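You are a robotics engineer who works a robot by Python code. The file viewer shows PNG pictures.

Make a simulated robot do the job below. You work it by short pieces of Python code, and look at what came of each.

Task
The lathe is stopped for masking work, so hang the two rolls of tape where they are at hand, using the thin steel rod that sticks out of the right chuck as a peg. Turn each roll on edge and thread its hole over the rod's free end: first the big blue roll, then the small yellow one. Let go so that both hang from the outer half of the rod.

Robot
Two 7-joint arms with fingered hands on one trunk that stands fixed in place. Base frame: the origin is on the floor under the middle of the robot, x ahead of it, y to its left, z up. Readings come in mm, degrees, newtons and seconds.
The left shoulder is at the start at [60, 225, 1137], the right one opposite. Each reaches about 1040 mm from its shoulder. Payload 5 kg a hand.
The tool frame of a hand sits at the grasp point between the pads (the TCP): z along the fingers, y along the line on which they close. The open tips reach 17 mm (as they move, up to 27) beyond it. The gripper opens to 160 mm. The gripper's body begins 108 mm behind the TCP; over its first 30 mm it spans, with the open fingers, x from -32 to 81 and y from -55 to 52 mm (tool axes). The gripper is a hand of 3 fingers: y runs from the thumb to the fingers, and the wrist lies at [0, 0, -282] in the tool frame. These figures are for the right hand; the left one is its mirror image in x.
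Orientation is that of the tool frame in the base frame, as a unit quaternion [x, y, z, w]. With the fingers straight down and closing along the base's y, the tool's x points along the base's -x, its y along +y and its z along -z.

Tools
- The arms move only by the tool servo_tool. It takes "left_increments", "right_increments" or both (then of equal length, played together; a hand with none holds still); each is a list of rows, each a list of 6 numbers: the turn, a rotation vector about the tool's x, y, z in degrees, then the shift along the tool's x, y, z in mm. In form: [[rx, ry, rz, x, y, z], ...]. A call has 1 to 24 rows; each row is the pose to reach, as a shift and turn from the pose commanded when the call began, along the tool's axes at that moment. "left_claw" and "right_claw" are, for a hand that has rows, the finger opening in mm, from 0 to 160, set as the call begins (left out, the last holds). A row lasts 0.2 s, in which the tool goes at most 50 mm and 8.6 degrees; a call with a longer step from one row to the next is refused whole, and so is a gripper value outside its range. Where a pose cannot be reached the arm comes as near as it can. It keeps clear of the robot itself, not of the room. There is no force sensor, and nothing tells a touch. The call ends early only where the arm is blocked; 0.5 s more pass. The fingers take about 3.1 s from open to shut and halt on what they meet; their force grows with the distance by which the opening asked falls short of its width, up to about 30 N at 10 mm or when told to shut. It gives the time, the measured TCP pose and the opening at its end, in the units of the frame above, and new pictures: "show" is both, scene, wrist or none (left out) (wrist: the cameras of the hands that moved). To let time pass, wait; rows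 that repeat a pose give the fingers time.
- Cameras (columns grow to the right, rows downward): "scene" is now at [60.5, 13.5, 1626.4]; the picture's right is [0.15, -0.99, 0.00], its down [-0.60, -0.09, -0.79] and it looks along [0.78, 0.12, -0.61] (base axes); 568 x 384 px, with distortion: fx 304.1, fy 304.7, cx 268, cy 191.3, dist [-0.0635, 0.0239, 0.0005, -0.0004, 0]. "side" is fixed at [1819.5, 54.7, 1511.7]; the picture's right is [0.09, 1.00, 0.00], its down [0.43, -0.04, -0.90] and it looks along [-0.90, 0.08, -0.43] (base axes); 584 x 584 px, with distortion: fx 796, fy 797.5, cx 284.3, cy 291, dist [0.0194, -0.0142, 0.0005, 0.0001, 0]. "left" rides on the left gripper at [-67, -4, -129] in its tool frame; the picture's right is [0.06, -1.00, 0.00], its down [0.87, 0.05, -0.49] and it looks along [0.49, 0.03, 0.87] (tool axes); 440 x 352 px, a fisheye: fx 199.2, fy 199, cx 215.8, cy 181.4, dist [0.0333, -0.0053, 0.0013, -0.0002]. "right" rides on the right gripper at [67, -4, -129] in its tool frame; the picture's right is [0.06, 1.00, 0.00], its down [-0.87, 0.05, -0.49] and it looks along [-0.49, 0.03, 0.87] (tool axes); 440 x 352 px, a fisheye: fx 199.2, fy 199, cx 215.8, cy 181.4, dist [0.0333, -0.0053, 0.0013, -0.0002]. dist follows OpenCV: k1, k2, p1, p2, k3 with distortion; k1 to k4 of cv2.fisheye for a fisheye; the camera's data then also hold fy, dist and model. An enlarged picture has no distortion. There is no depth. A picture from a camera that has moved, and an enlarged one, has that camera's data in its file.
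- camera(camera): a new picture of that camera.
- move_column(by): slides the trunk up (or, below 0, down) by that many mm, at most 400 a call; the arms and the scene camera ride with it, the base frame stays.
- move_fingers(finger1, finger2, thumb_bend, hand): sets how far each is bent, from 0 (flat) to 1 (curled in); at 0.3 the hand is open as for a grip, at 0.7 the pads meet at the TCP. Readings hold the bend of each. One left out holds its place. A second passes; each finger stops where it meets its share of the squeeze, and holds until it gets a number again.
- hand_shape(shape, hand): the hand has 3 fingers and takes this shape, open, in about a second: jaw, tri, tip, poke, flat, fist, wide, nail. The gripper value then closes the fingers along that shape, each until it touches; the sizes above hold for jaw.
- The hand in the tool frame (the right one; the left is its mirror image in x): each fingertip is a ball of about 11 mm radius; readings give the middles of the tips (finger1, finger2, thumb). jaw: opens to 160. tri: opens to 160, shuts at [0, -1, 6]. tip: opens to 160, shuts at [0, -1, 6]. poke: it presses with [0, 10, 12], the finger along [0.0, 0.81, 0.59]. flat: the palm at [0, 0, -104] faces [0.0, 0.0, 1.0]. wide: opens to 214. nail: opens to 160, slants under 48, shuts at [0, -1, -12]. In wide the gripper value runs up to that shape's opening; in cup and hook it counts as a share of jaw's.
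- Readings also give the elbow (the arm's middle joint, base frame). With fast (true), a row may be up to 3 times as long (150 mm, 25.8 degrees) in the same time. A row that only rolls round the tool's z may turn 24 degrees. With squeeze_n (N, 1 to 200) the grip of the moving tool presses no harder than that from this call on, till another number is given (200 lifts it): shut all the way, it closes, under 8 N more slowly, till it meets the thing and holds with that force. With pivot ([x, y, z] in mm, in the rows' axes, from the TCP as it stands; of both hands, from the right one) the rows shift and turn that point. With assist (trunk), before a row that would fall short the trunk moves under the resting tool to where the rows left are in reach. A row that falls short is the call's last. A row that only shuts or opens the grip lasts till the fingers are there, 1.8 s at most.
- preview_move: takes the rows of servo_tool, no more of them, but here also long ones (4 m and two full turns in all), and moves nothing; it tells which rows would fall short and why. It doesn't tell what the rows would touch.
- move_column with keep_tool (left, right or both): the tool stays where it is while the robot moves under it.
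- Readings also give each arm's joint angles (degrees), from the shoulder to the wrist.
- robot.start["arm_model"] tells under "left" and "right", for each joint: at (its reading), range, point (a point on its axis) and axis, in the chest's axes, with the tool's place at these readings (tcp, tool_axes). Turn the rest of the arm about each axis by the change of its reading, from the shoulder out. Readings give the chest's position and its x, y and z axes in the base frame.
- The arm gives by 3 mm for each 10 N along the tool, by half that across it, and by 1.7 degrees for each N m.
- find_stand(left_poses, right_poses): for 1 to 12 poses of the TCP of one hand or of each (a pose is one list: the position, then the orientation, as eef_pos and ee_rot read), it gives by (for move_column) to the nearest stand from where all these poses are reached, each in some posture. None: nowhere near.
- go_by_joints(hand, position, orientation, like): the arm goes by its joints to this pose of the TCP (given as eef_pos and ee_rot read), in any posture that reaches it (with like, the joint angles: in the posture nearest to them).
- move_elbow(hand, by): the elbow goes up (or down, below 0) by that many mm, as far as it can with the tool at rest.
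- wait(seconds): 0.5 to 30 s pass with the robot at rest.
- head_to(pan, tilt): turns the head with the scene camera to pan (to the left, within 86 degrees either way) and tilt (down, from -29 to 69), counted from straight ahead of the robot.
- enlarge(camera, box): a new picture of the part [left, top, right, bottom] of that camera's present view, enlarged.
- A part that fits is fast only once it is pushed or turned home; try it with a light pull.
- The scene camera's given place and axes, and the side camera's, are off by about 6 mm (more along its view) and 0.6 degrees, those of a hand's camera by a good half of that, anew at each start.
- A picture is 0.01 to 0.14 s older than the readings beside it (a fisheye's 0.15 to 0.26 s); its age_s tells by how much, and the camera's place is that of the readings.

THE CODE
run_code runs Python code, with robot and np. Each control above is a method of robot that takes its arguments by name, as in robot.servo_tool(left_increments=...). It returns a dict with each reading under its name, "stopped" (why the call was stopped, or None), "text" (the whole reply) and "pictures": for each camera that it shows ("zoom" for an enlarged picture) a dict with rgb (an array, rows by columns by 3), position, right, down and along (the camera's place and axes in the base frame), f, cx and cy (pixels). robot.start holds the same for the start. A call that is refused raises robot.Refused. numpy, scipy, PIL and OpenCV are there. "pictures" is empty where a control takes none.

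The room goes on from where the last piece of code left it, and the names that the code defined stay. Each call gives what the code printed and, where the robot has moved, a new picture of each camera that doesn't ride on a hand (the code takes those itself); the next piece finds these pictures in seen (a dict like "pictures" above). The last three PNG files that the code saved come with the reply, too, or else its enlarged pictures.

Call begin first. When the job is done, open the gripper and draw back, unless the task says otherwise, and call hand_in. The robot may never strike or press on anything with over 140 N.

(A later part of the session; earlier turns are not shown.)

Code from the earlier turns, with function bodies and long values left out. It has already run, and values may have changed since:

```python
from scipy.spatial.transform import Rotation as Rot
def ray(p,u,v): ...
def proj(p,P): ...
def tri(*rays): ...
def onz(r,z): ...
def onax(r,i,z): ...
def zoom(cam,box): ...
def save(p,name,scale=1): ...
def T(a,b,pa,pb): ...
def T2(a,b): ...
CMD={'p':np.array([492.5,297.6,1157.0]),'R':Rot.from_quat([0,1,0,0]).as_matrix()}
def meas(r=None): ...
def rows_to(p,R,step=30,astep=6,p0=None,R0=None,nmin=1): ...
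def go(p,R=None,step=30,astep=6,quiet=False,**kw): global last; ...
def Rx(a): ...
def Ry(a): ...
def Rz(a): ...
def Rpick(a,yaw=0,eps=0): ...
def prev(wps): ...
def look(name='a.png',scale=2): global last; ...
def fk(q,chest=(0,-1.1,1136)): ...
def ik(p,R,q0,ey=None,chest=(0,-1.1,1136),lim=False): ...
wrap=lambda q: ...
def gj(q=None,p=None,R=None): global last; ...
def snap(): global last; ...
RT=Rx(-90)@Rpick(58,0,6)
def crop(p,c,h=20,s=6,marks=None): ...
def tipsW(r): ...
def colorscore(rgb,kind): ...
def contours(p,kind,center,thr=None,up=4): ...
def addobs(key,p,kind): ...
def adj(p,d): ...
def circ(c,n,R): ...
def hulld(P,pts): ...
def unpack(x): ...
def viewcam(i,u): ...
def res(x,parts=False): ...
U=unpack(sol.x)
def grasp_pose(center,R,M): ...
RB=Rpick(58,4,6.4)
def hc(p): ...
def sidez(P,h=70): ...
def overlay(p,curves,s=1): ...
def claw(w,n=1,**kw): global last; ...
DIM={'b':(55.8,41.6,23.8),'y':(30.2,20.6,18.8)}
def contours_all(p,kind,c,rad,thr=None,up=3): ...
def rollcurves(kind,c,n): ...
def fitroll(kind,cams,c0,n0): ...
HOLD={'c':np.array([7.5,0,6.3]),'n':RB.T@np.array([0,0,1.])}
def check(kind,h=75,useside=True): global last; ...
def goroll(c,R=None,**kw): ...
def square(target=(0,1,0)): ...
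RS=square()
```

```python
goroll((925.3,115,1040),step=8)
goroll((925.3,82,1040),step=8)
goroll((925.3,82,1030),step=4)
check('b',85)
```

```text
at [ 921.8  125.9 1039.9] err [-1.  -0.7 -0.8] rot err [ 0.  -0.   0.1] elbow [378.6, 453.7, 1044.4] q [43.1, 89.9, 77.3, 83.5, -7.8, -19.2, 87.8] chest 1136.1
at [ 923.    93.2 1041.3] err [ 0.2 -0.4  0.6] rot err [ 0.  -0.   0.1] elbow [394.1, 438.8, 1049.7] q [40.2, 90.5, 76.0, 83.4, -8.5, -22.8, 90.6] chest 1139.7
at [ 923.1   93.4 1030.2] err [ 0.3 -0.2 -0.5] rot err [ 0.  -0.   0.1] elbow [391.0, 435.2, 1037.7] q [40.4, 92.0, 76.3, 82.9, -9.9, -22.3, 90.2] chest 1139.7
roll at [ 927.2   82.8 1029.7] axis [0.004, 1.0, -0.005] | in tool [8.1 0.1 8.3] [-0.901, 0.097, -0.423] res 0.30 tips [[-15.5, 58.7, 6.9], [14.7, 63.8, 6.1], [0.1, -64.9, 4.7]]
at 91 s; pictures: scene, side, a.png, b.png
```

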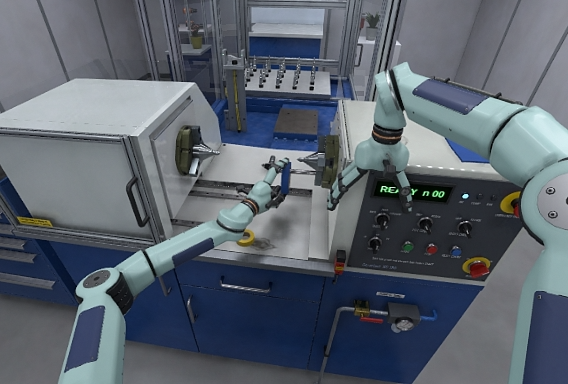

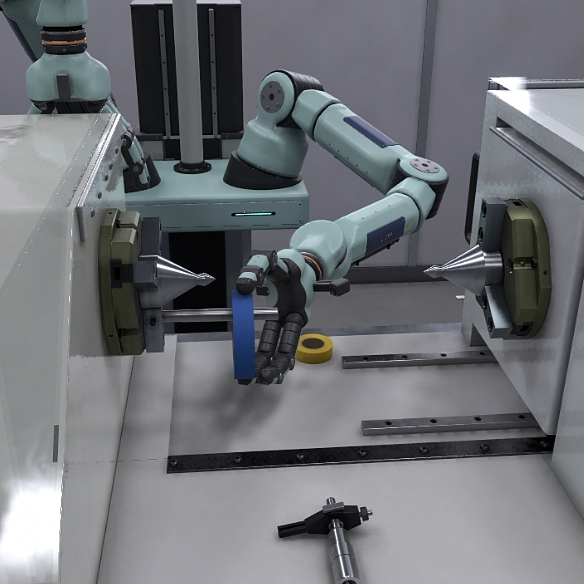

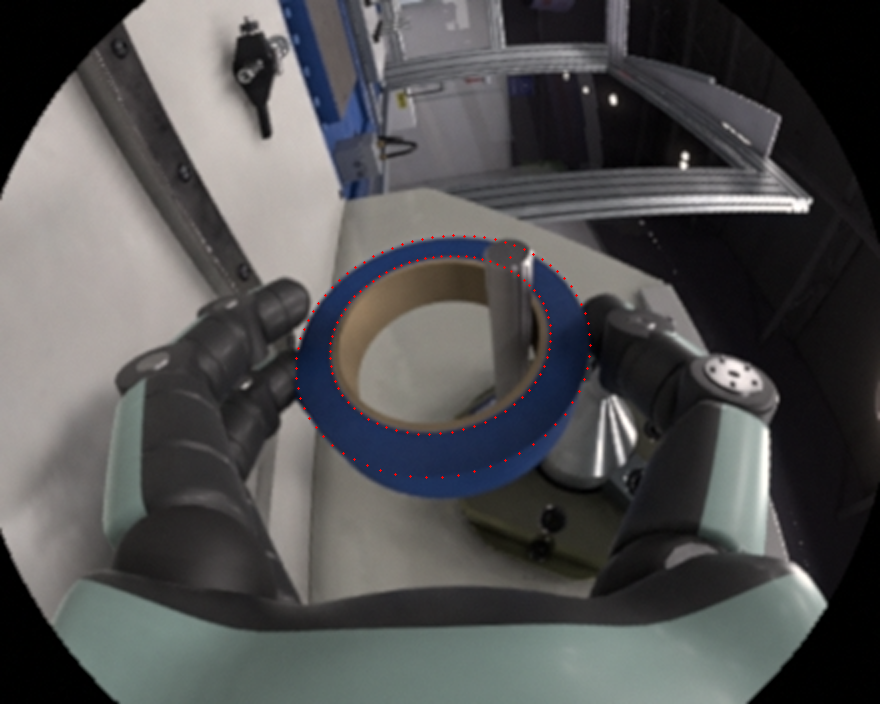

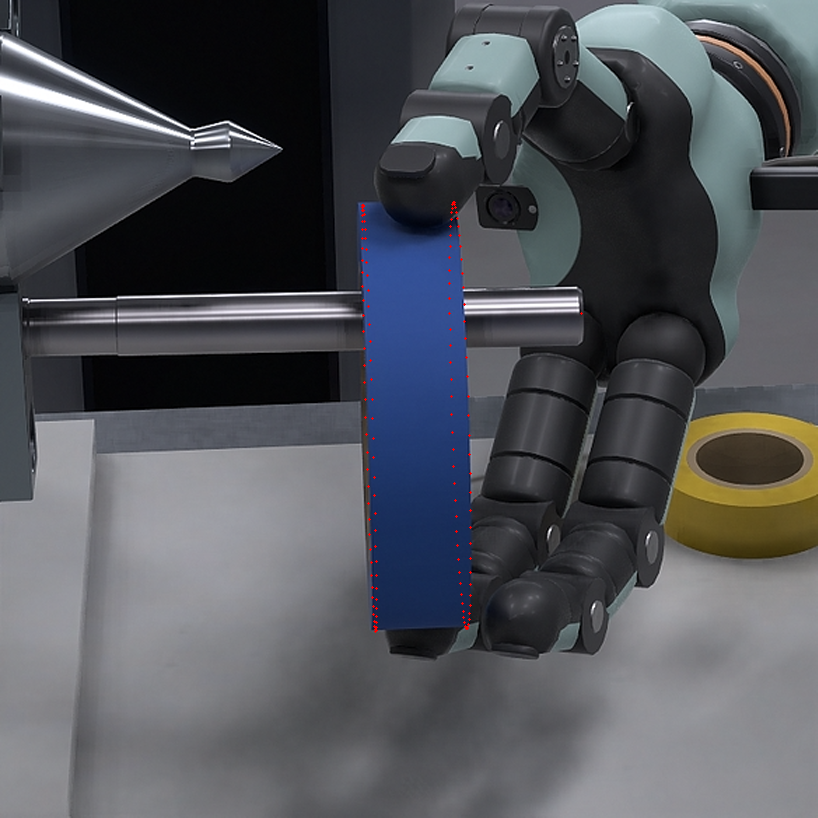

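```python
go(CMD['p']+[-1,-0.3,-2.8],step=1.5)
claw(116,3)
claw(136,3)
last=robot.wait(seconds=1.5)
p=hc(robot.camera(camera='left')['pictures']['left']);s=sidez((925,82,1030),85)
print(fitroll('b',[p,s],np.array([925,82,1027.]),[0,1,0]))
save(p,'a.png',2);save(s,'b.png',1.4)
```

```text
at [ 923.4   94.  1028. ] err [1.6 0.7 0.1] rot err [ 0.  -0.   0.1] elbow [388.4, 434.4, 1036.1] q [40.6, 92.3, 76.4, 83.1, -10.2, -22.3, 90.2] chest 1139.7
None w 115.6 [[-15.9, 68.4, 6.9], [14.9, 68.6, 5.7], [0.1, -70.0, 4.6]] [0.41, 0.41, 0.41] tipsW [[939.6, 111.7, 961.8], [925.4, 84.5, 958.3], [924.0, 85.5, 1097.7]]
None w 135.1 [[-15.2, 79.5, 7.1], [14.9, 77.4, 6.0], [0.6, -80.5, 4.3]] [0.36, 0.36, 0.37] tipsW [[940.0, 112.0, 950.7], [926.1, 85.2, 949.6], [923.0, 84.2, 1108.1]]
(array([ 928. ,   81.2, 1027.8]), array([-0.,  1., -0.]), 0.4670883575510041)
at 96 s; pictures: scene, side, a.png, b.png
```

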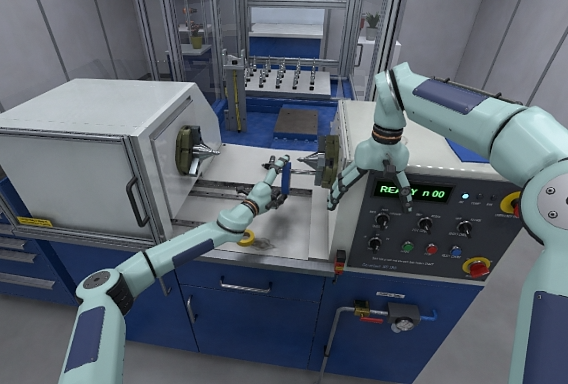

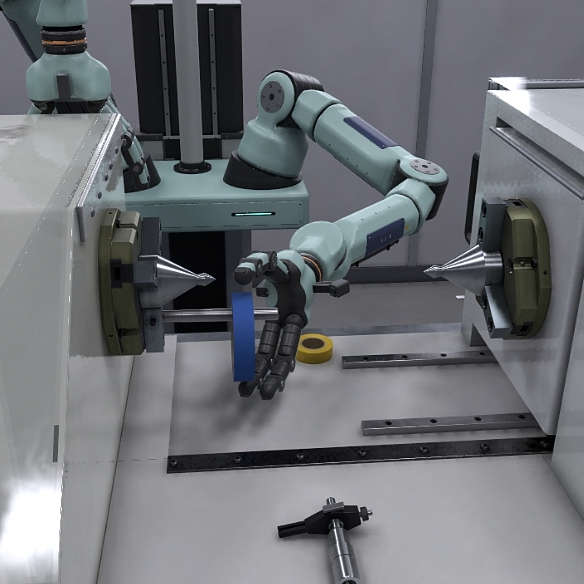

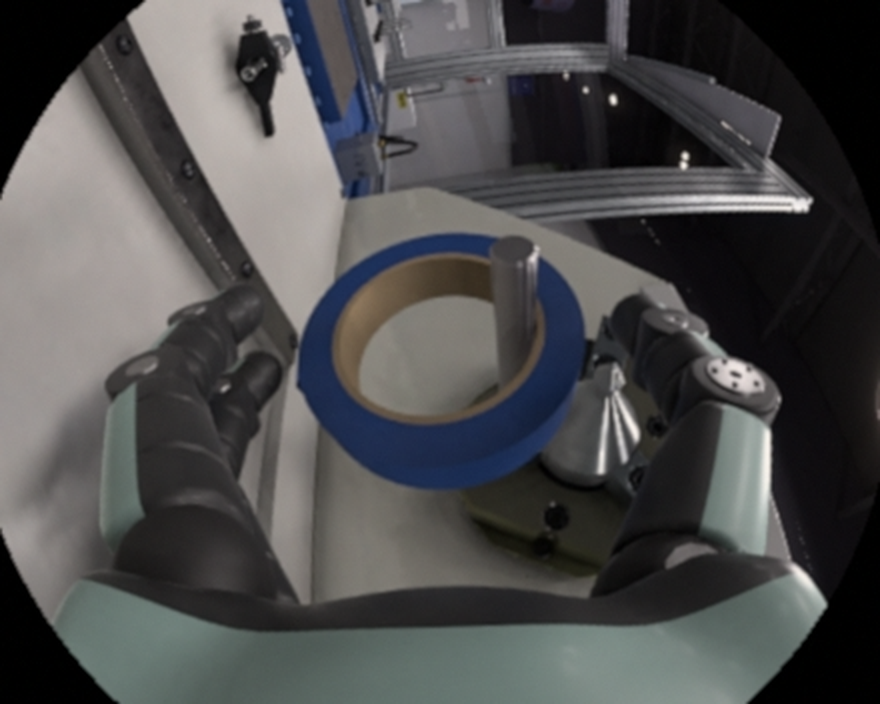

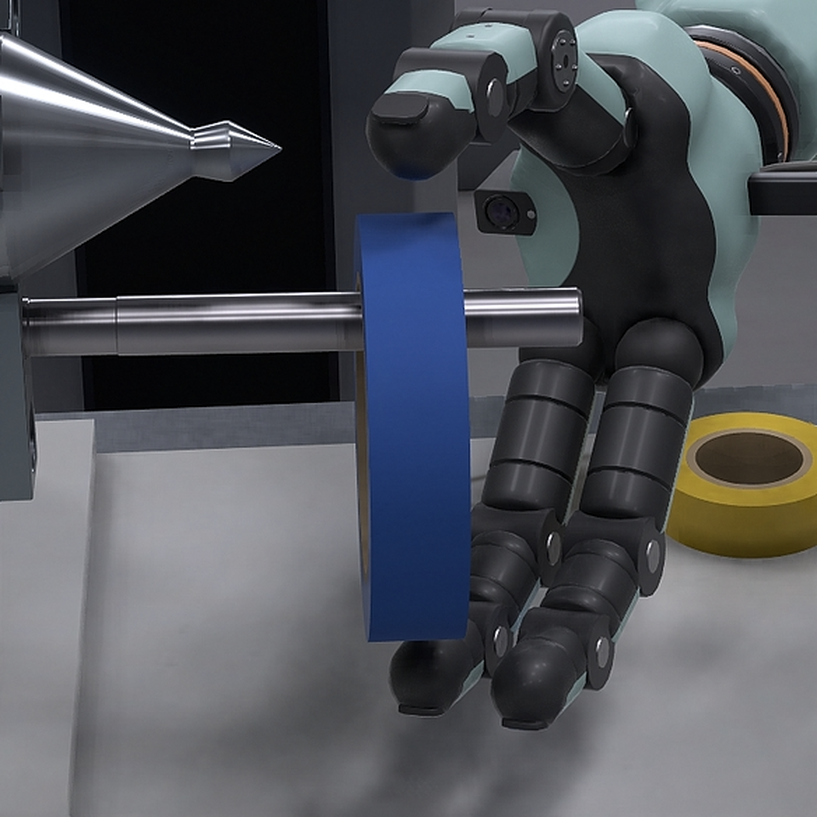

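```python
go(CMD['p']+[-25,50,0],step=10)
go((840,190,1040),RT,step=25)
go((790,190,1020),Rx(-45)@Rpick(56,0,8),left_claw=80)
RY=Rpick(56,0,9.6);MY=np.array([7.5,-0.8,5.8])
go(grasp_pose((744.2,195.8,975),RY,MY),RY)
go(grasp_pose((744.2,195.8,932),RY,MY),RY,step=12)
HOLD={'c':RY.T@(np.array([744.2,195.8,902.3])-CMD['p']),'n':RY.T@np.array([0,0,1.])}
check('y',50)
print(tipsW(last))
```

```text
at [ 897.2  143.8 1028.4] err [0.4 0.5 0.5] rot err [ 0.  -0.   0.1] elbow [357.3, 475.6, 1033.2] q [47.9, 90.4, 76.7, 89.1, -10.3, -20.5, 89.5] chest 1139.7
at [ 841.3  189.3 1039. ] err [ 1.3 -0.7 -1. ] rot err [0.  0.1 0.3] elbow [305.7, 531.6, 1047.1] q [58.2, 85.8, 77.7, 96.6, -12.2, -8.9, 87.5] chest 1139.7
at [ 790.3  190.4 1019.6] err [ 0.3  0.4 -0.4] rot err [ 0.1 -0.4 -0.1] elbow [311.1, 485.4, 1311.6] q [41.4, 47.2, 44.9, 109.2, -0.1, -22.3, 84.1] chest 1138.6
at [742.7 196.  985.3] err [-0.9  0.7  0.8] rot err [ 0.2 -0.  -0. ] elbow [329.7, 323.7, 1424.6] q [-0.6, 36.6, 3.9, 119.2, 37.7, -42.4, 52.3] chest 1138.6
at [744.  193.5 942.6] err [ 0.4 -1.8  1.1] rot err [0.2 0.1 0.2] elbow [356.5, 323.7, 1394.0] q [2.0, 41.9, 4.9, 118.9, 34.6, -47.6, 56.8] chest 1137.6
roll at [745.3 196.  902.7] axis [0.013, -0.002, 1.0] | in tool [32.1 -3.4 23.1] [-0.824, 0.141, -0.549] res 0.18 tips [[-15.4, 50.3, 6.8], [15.3, 49.6, 6.5], [-0.1, -52.1, 5.4]]
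[[763.  240.8 958.2]
 [745.7 245.3 933.2]
 [743.9 142.4 932. ]]
at 105 s; pictures: scene, side, a.png, b.png
```

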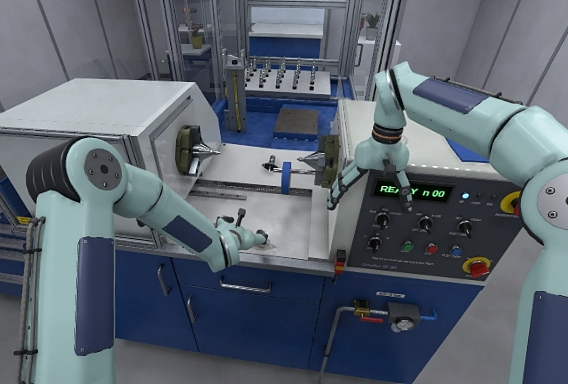

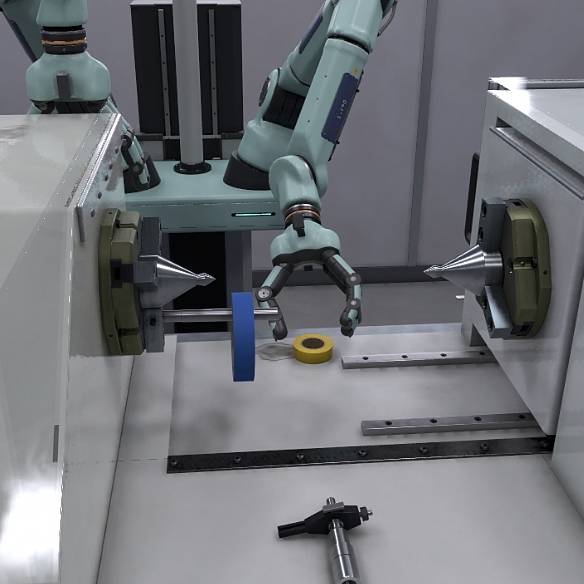

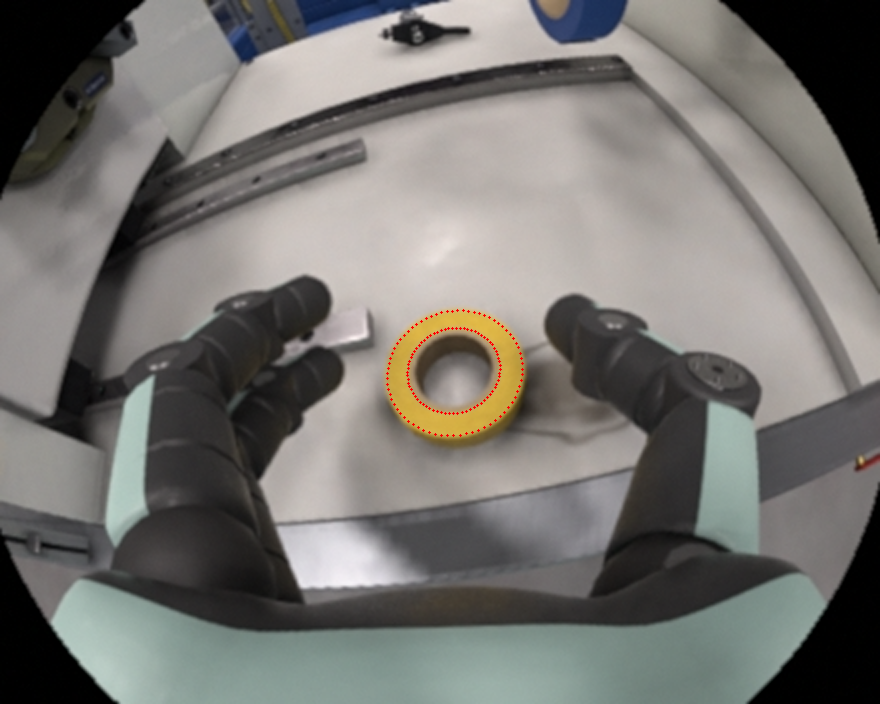

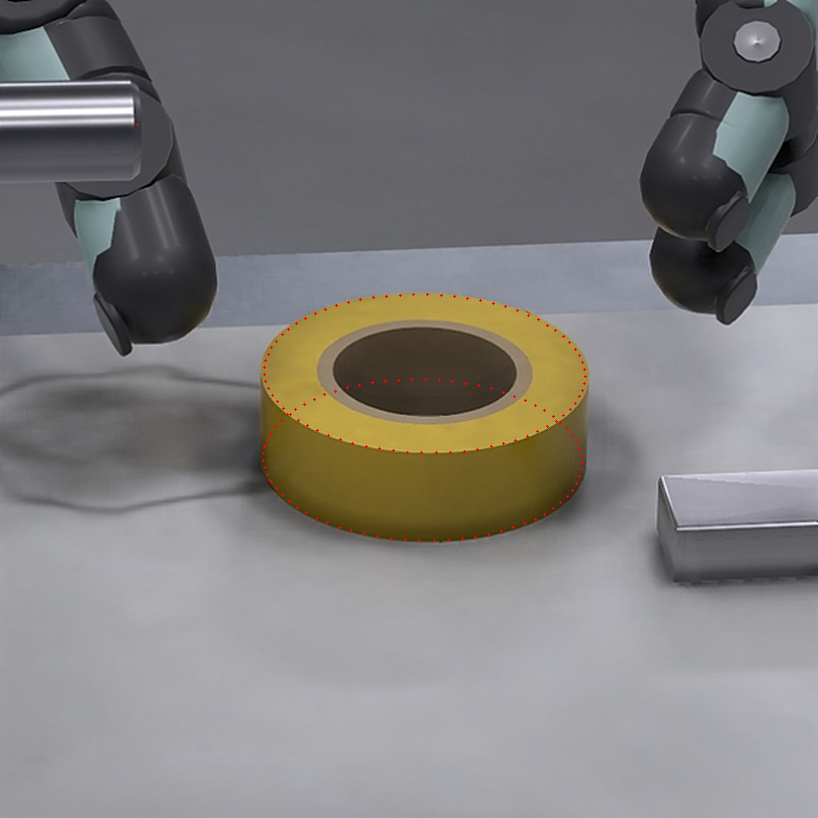

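```python
go(grasp_pose((745.1,196,914),RY,MY),RY,step=8,left_claw=74)
go(grasp_pose((745.1,196,905.7),RY,MY),RY,step=3)
HOLD['c']=RY.T@(np.array([744.6,195.8,902.3])-CMD['p'])
check('y',50)
print(tipsW(last))
```

```text
at [744.3 195.  922.6] err [-0.2 -0.5 -0.9] rot err [0.2 0.1 0.1] elbow [365.7, 325.0, 1379.5] q [3.0, 44.3, 5.1, 118.4, 33.4, -49.7, 58.4] chest 1137.6
at [744.9 195.5 915.3] err [ 0.4 -0.   0.1] rot err [ 0.2 -0.   0.1] elbow [371.5, 328.8, 1372.6] q [3.6, 45.3, 5.2, 118.2, 32.8, -50.5, 59.1] chest 1137.6
roll at [744.2 195.4 902.2] axis [0.012, 0.002, 1.0] | in tool [11.1 -2.2  6.8] [-0.823, 0.143, -0.549] res 0.27 tips [[-14.7, 47.3, 5.8], [14.8, 48.5, 6.0], [0.5, -48.7, 5.1]]
[[762.2 239.9 930.7]
 [746.2 246.  906.6]
 [744.3 147.8 905.2]]
at 107 s; pictures: scene, side, a.png, b.png
```

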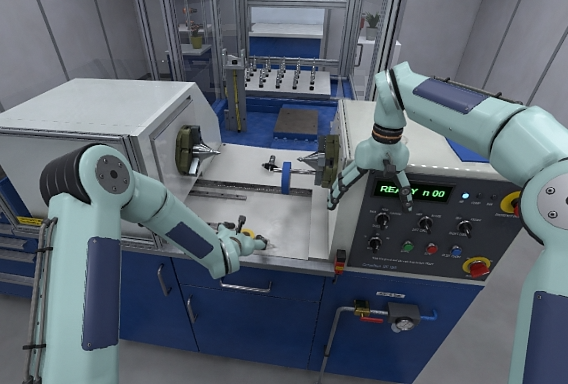

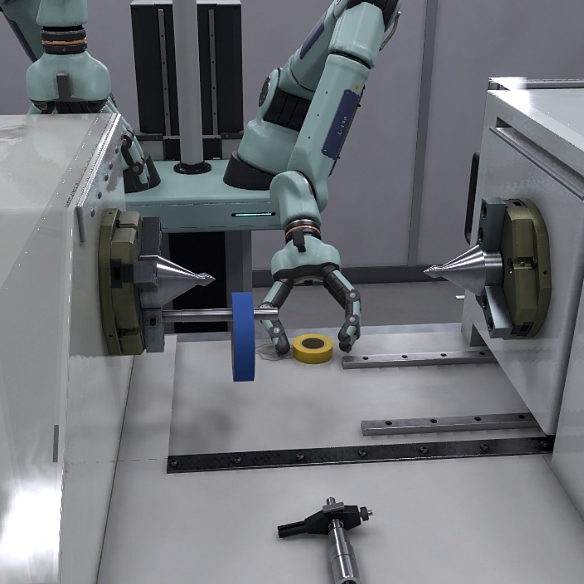

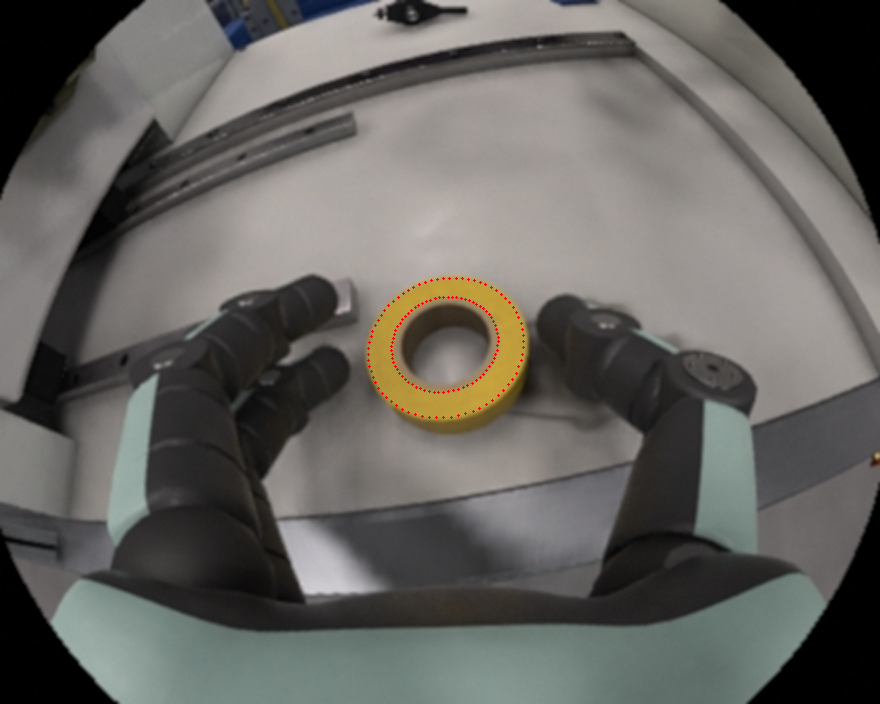

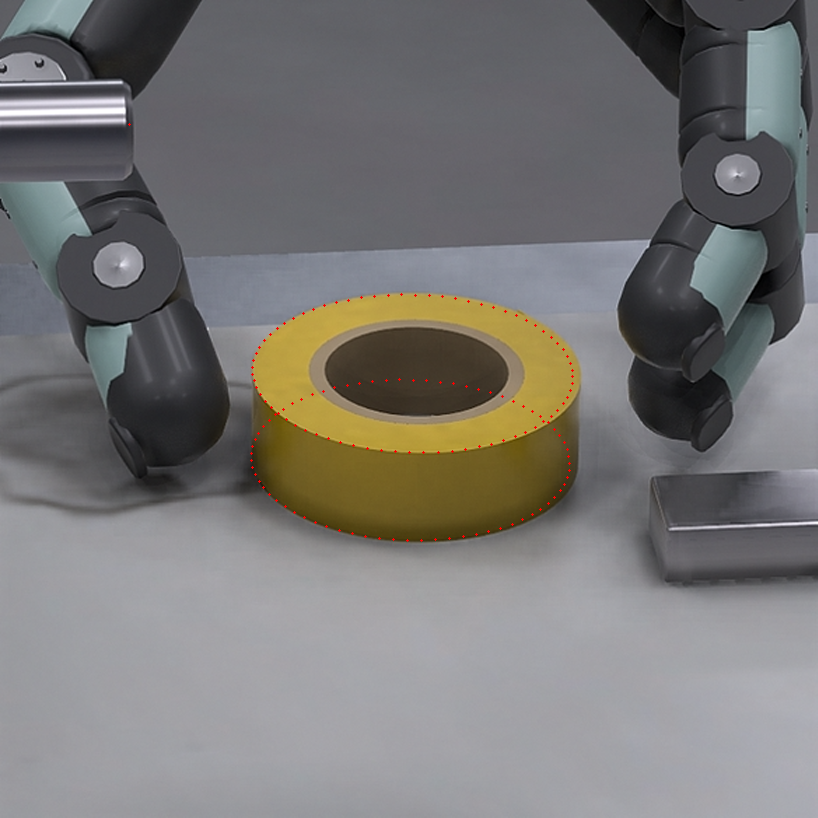

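```python
DIM['y']=(30.7,20.6,18.8)
go(CMD['p']+[-0.4,-1.0,-0.2],step=3)
claw(66,2,squeeze_n=16)
claw(52,4)
check('y',50)
go(CMD['p']+[0,0,15],step=5)
check('y',50)
```

```text
at [742.9 196.1 915.8] err [-1.2  1.6  0.8] rot err [ 0.1 -0.   0. ] elbow [371.5, 328.8, 1372.6] q [3.5, 45.3, 5.3, 118.3, 33.0, -50.6, 59.1] chest 1137.6
None w 66.3 [[-15.2, 42.0, 6.5], [14.6, 44.0, 5.9], [0.8, -45.3, 4.8]] [0.54, 0.53, 0.53] tipsW [[760.7, 235.0, 930.3], [743.9, 242.0, 906.6], [742.1, 151.7, 905.9]]
None w 51.4 [[-14.9, 33.4, 6.7], [15.1, 39.5, 6.8], [0.2, -39.9, 5.0]] [0.58, 0.56, 0.57] tipsW [[759.7, 226.7, 928.8], [743.7, 237.8, 905.1], [743.2, 157.0, 907.1]]
roll at [745.  197.7 902.4] axis [0.006, 0.002, 1.0] | in tool [ 9.9 -0.2  9.1] [-0.819, 0.143, -0.555] res 0.28 tips [[-14.7, 34.9, 6.9], [14.7, 38.9, 6.5], [0.2, -39.9, 5.0]]
at [743.9 194.8 929.4] err [-0.2  0.3 -0.6] rot err [0.2 0.1 0.1] elbow [366.8, 327.3, 1381.4] q [2.6, 43.4, 5.0, 118.5, 33.9, -48.9, 57.8] chest 1137.6
roll at [745.2 197.9 916.9] axis [0.011, -0.001, 1.0] | in tool [9.9 1.6 8. ] [-0.822, 0.141, -0.551] res 0.28 tips [[-14.7, 34.9, 6.9], [14.7, 38.9, 6.5], [0.2, -39.9, 5.0]]
at 113 s; pictures: scene, side, a.png, b.png
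```

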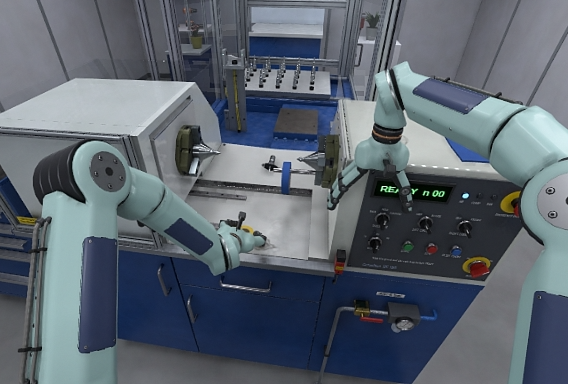

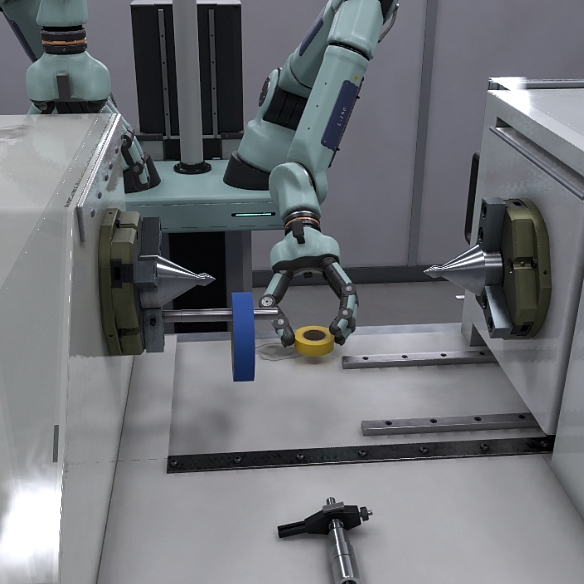

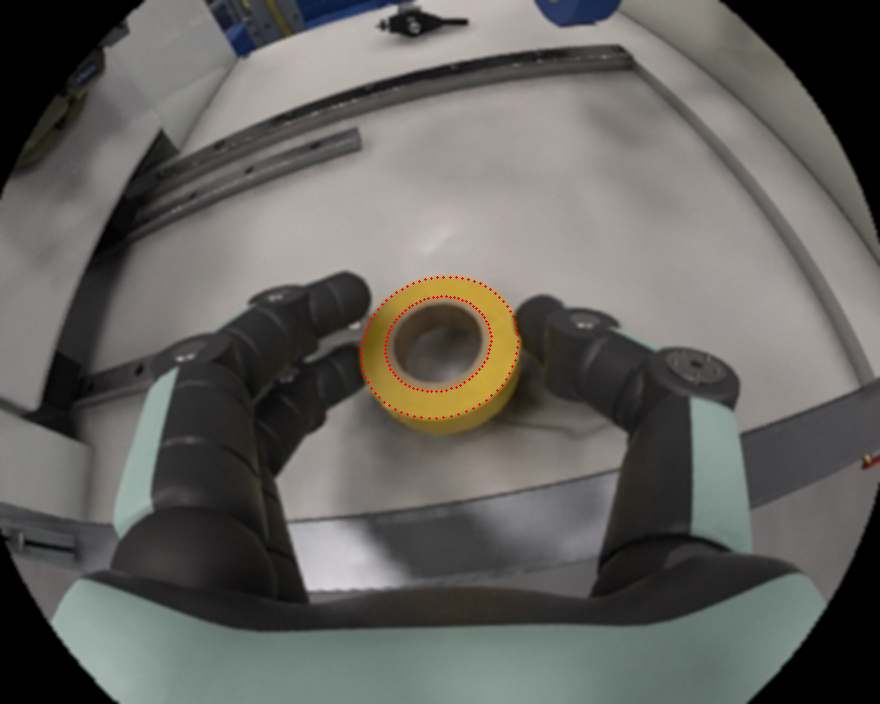

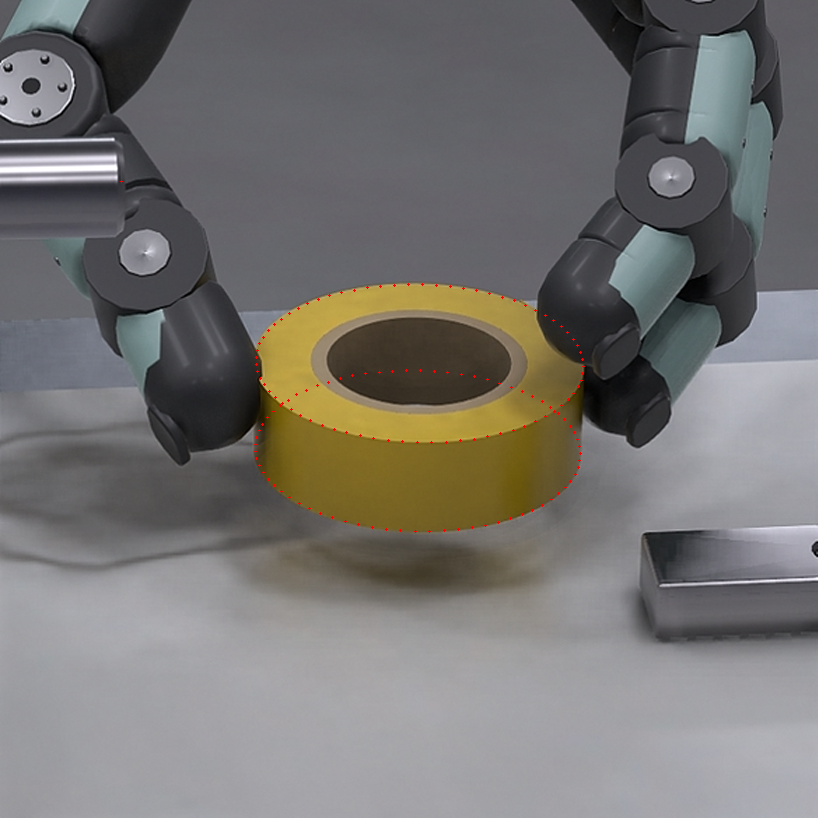

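```python
goroll((780,195,965),RY,step=15)
goroll((820,190,1005),Rx(-45)@RY,step=20,astep=5)
goroll((870,180,1045),Rx(-90)@RY,step=20,astep=5)
check('y',55)
```

```text
at [780.  192.1 977.9] err [1.4 0.3 0.5] rot err [0.2 0.1 0.1] elbow [351.6, 313.7, 1406.3] q [-1.5, 40.3, 2.6, 112.3, 38.3, -38.6, 49.6] chest 1137.6
at [ 820.6  196.7 1016.4] err [2.  0.2 0.4] rot err [-0.2  0.1 -0.1] elbow [326.1, 484.4, 1296.2] q [40.4, 50.3, 45.2, 102.8, 1.8, -17.4, 76.9] chest 1137.6
at [ 869.7  192.1 1048.6] err [ 1.1 -0.3  0.4] rot err [-0.2  0.1  0. ] elbow [325.1, 519.7, 1055.8] q [54.6, 85.6, 78.7, 88.6, -8.6, -0.8, 77.8] chest 1137.6
roll at [ 869.5  178.4 1046.4] axis [0.021, 1.0, -0.015] | in tool [11.8  0.1  7.4] [-0.827, 0.152, -0.541] res 0.39 tips [[-15.1, 34.0, 7.0], [14.4, 38.9, 7.2], [0.2, -39.9, 5.0]]
at 121 s; pictures: scene, side, a.png, b.png
```

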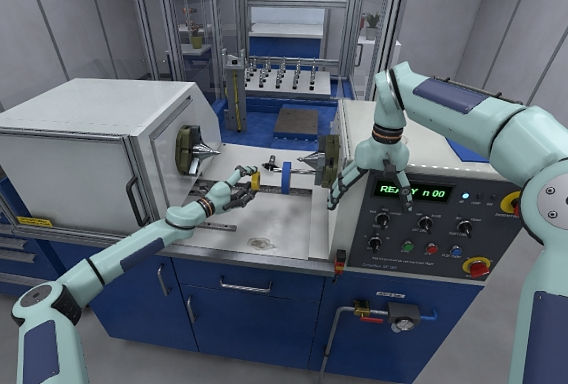

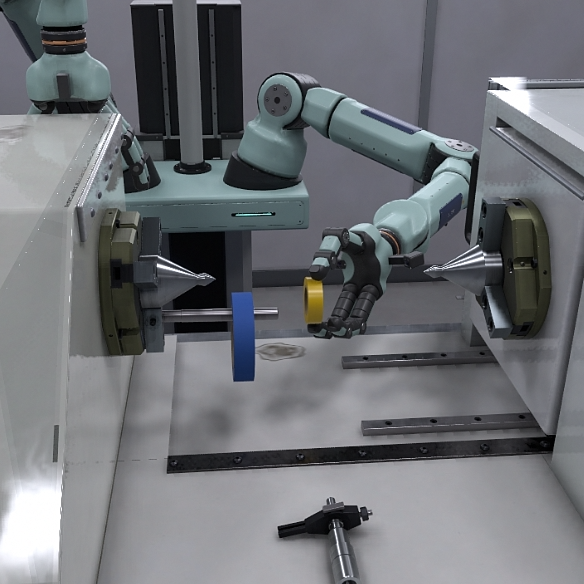

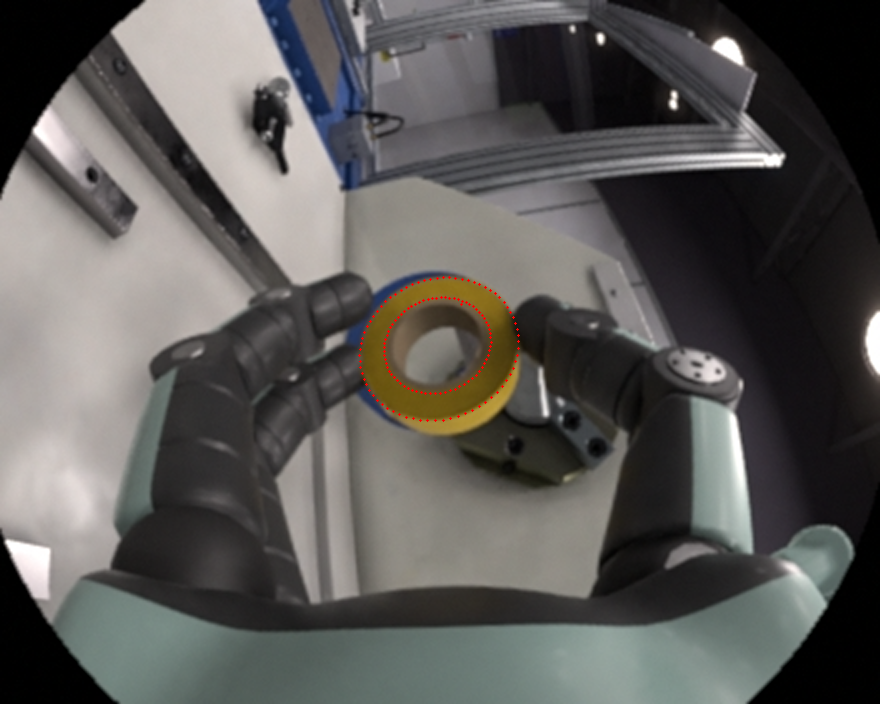

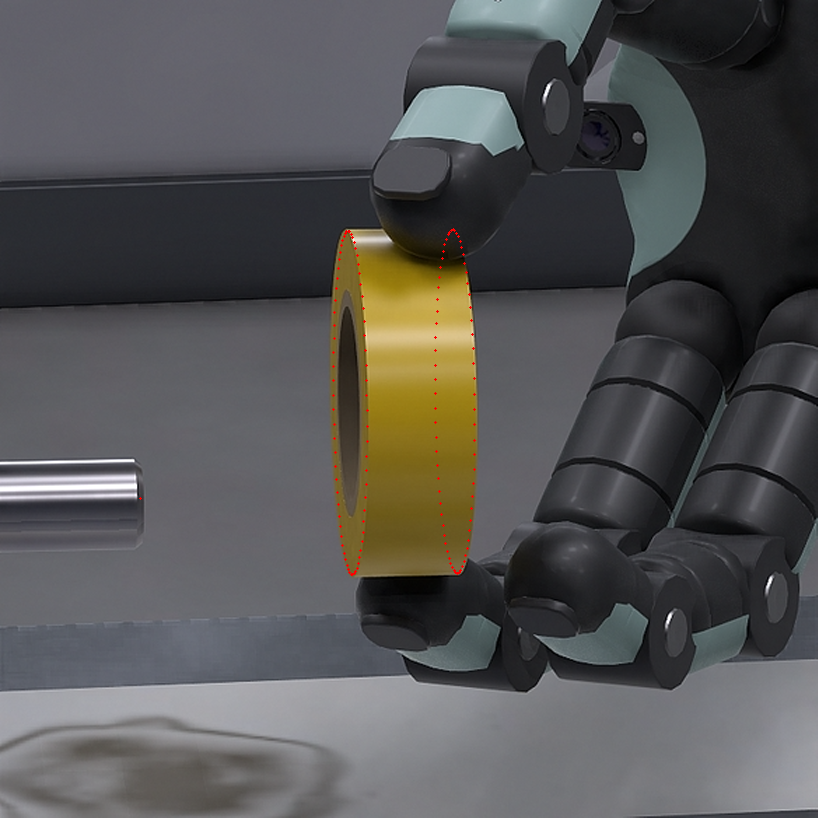

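```python
HOLD['c']=np.array([10.8,0.5,7.8])
RS=square()
goroll((925.6,160,1056),RS,step=12)
goroll((925.6,144,1056),RS,step=6)
check('y',55)
save(crop(HOLD['p'],proj(HOLD['p'],HOLD['cw'])[0],55,7,proj(HOLD['p'],[U['tip']])),'a.png')
sc=zoom('scene',[235,140,325,200]);save(sc,'c.png',1.5)
```

```text
at [ 924.4  172.6 1057.8] err [-0.4 -0.5 -0.6] rot err [0.1 0.3 0.1] elbow [367.9, 476.3, 1073.8] q [45.7, 85.4, 77.6, 77.0, -7.7, 1.0, 77.3] chest 1137.6
at [ 923.9  157.7 1058.6] err [-0.9  0.6  0.2] rot err [0.1 0.3 0.1] elbow [370.9, 475.4, 1072.9] q [44.8, 85.6, 77.2, 77.7, -7.0, -1.0, 77.6] chest 1137.6
roll at [ 923.5  145.  1057. ] axis [0.033, 0.999, 0.037] | in tool [10.9 -0.2  6.3] [-0.851, 0.12, -0.512] res 0.58 tips [[-15.1, 34.0, 7.0], [14.4, 38.9, 7.2], [0.2, -39.9, 5.0]]
at 124 s; pictures: scene, side, b.png, a.png, c.png
```

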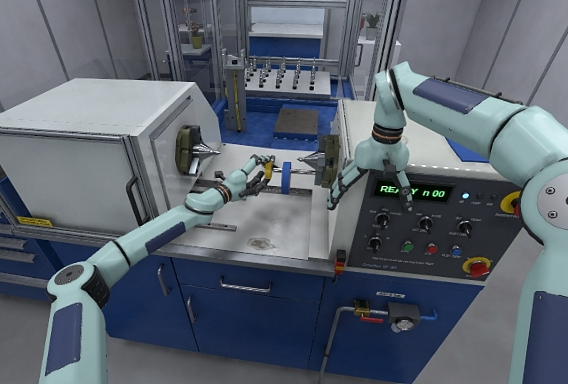

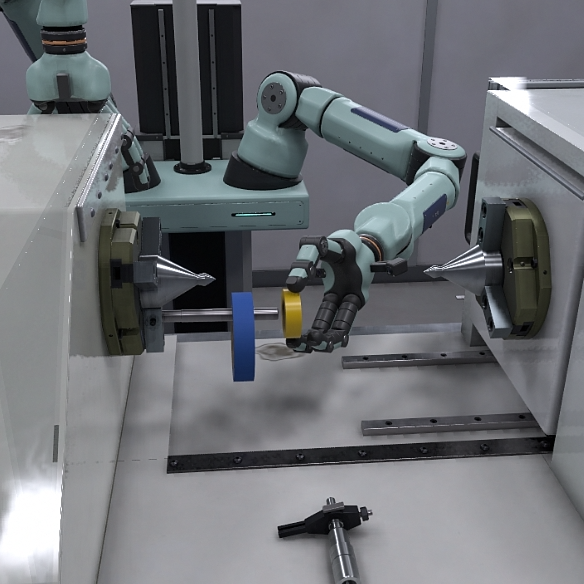

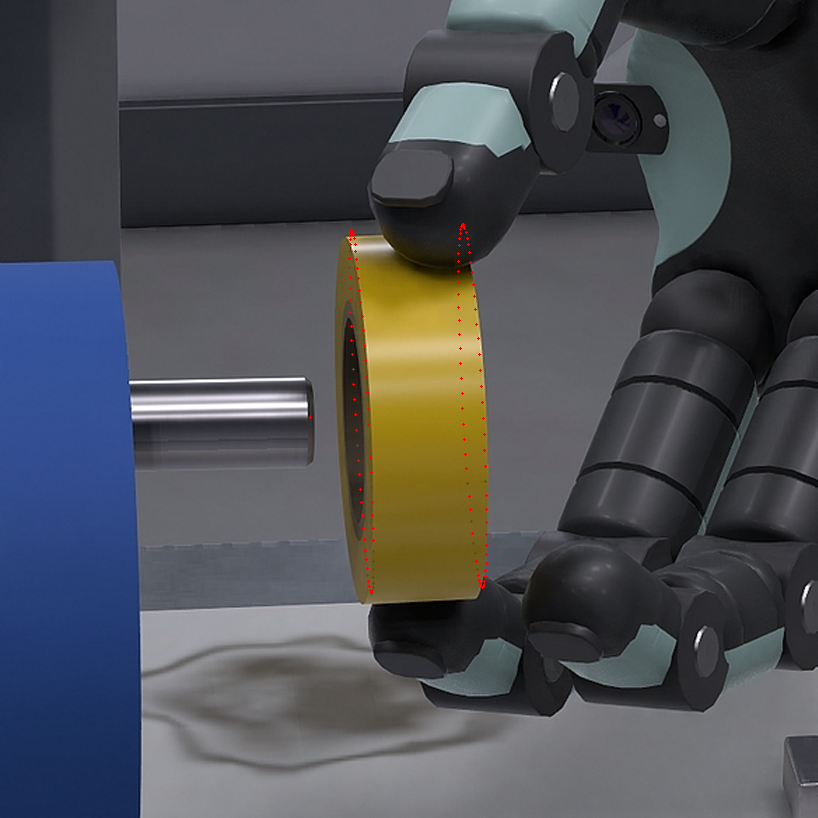

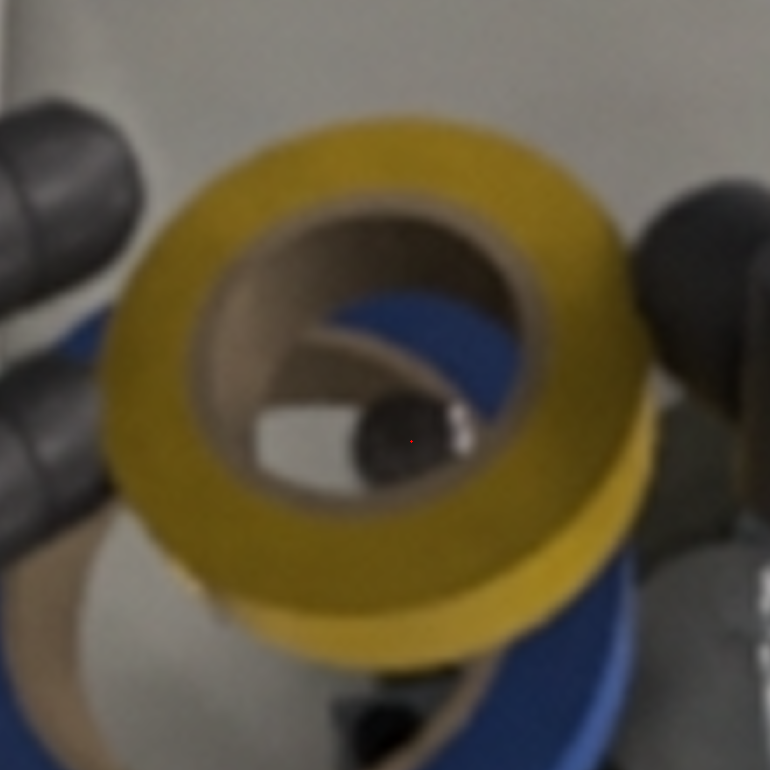

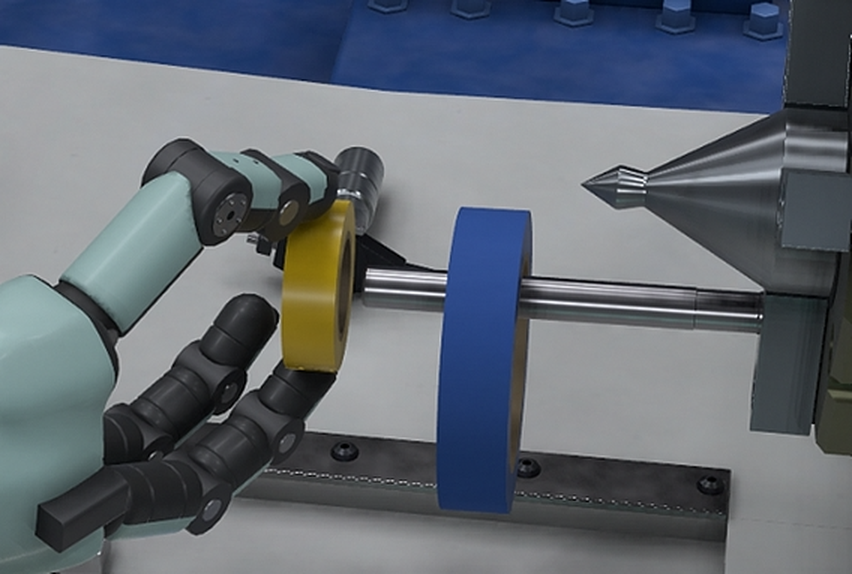

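```python
HOLD['c']=np.array([10.8,0.5,7.8]);HOLD['n']=CMD['R'].T@np.array([0,1.,0])
goroll((925.6,122,1056),step=5)
goroll((925.6,109,1054),step=4)
last=robot.wait(seconds=0.5)
s=sidez((925,100,1045),55);save(s,'b.png',1.4)
sc=zoom('scene',[235,140,325,200]);save(sc,'c.png',1.5)
p=hc(robot.camera(camera='left')['pictures']['left']);save(crop(p,(220,178),55,7),'a.png')
```

```text
at [ 926.1  135.4 1058.6] err [1.3 0.3 0.2] rot err [0.1 0.3 0.1] elbow [376.3, 461.7, 1071.2] q [43.2, 86.0, 76.9, 78.4, -6.1, -3.6, 77.9] chest 1137.6
at [ 925.4  122.7 1056.3] err [ 0.6  0.6 -0.1] rot err [0.1 0.3 0.1] elbow [385.0, 456.1, 1070.0] q [42.2, 86.7, 76.8, 78.5, -5.7, -5.1, 77.9] chest 1137.6
at 128 s; pictures: scene, side, b.png, c.png, a.png
```

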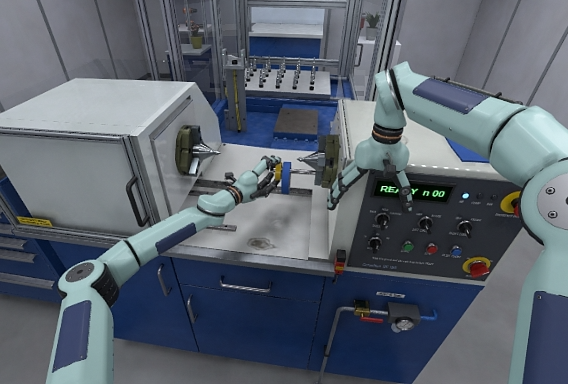

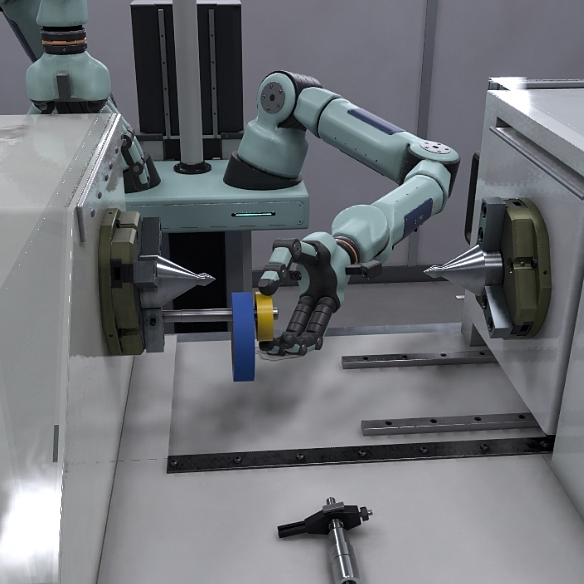

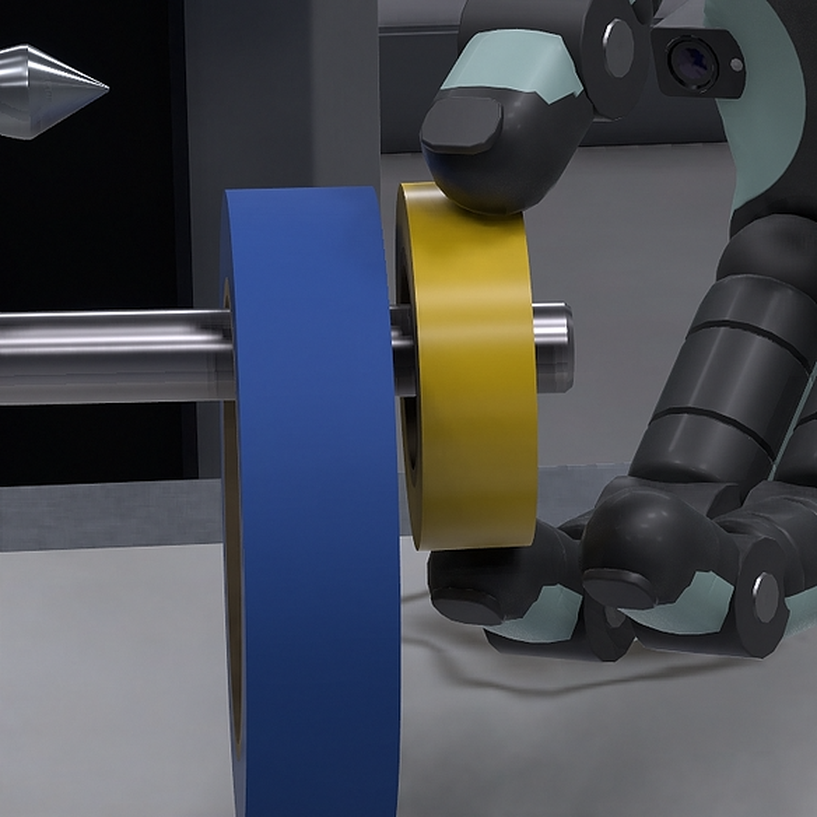

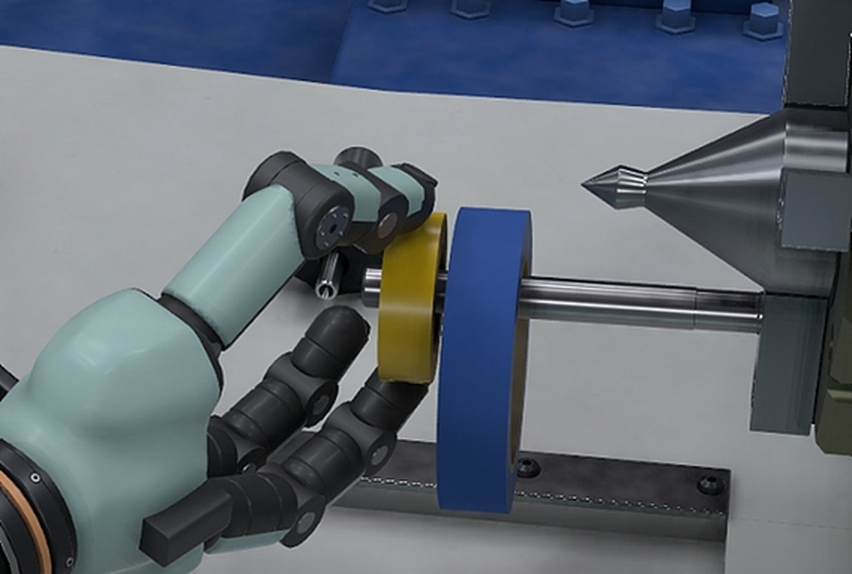

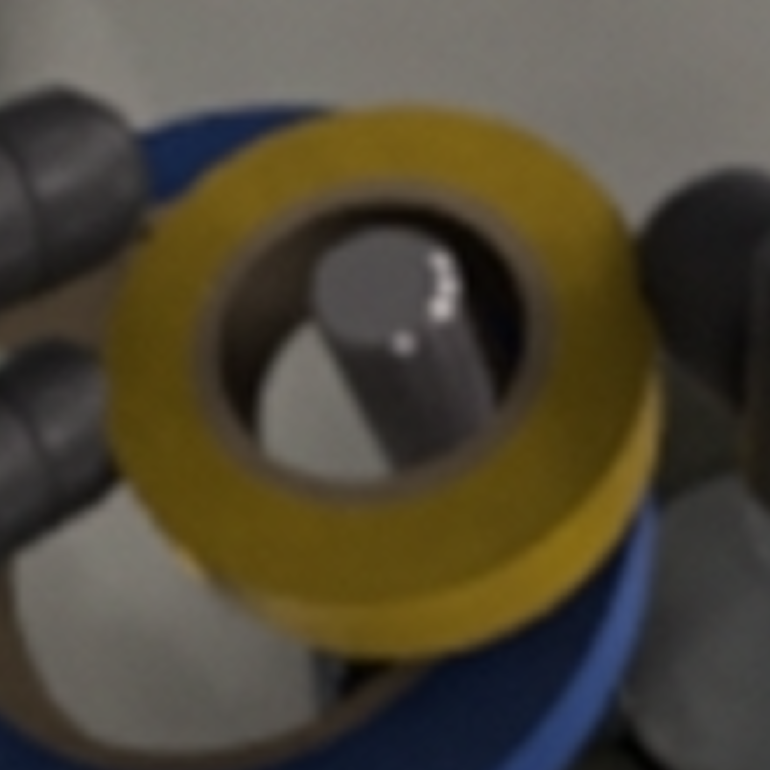

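```python
goroll((925.4,107.3,1047.8),step=2)
claw(64,3)
claw(82,3)
last=robot.wait(seconds=1.5)
s=sidez((925,100,1045),55);save(s,'b.png',1.4)
p=hc(robot.camera(camera='left')['pictures']['left']);save(crop(p,(220,178),70,5),'a.png')
```

```text
at [ 924.4  121.7 1051.1] err [-0.2  1.3  0.9] rot err [0.1 0.3 0.1] elbow [381.0, 455.2, 1062.3] q [42.4, 87.5, 77.0, 78.5, -6.1, -5.1, 77.5] chest 1137.6
None w 63.7 [[-14.7, 41.5, 6.6], [15.3, 42.6, 6.8], [0.1, -44.0, 5.8]] [0.54, 0.54, 0.54] tipsW [[941.5, 136.7, 1012.3], [925.8, 111.9, 1006.0], [925.7, 111.7, 1093.9]]
None w 81.5 [[-14.6, 52.3, 7.3], [14.1, 50.1, 7.1], [-0.3, -52.9, 4.4]] [0.49, 0.5, 0.5] tipsW [[943.0, 137.9, 1001.7], [927.3, 113.9, 998.8], [924.0, 111.4, 1102.8]]
at 133 s; pictures: scene, side, b.png, a.png
```

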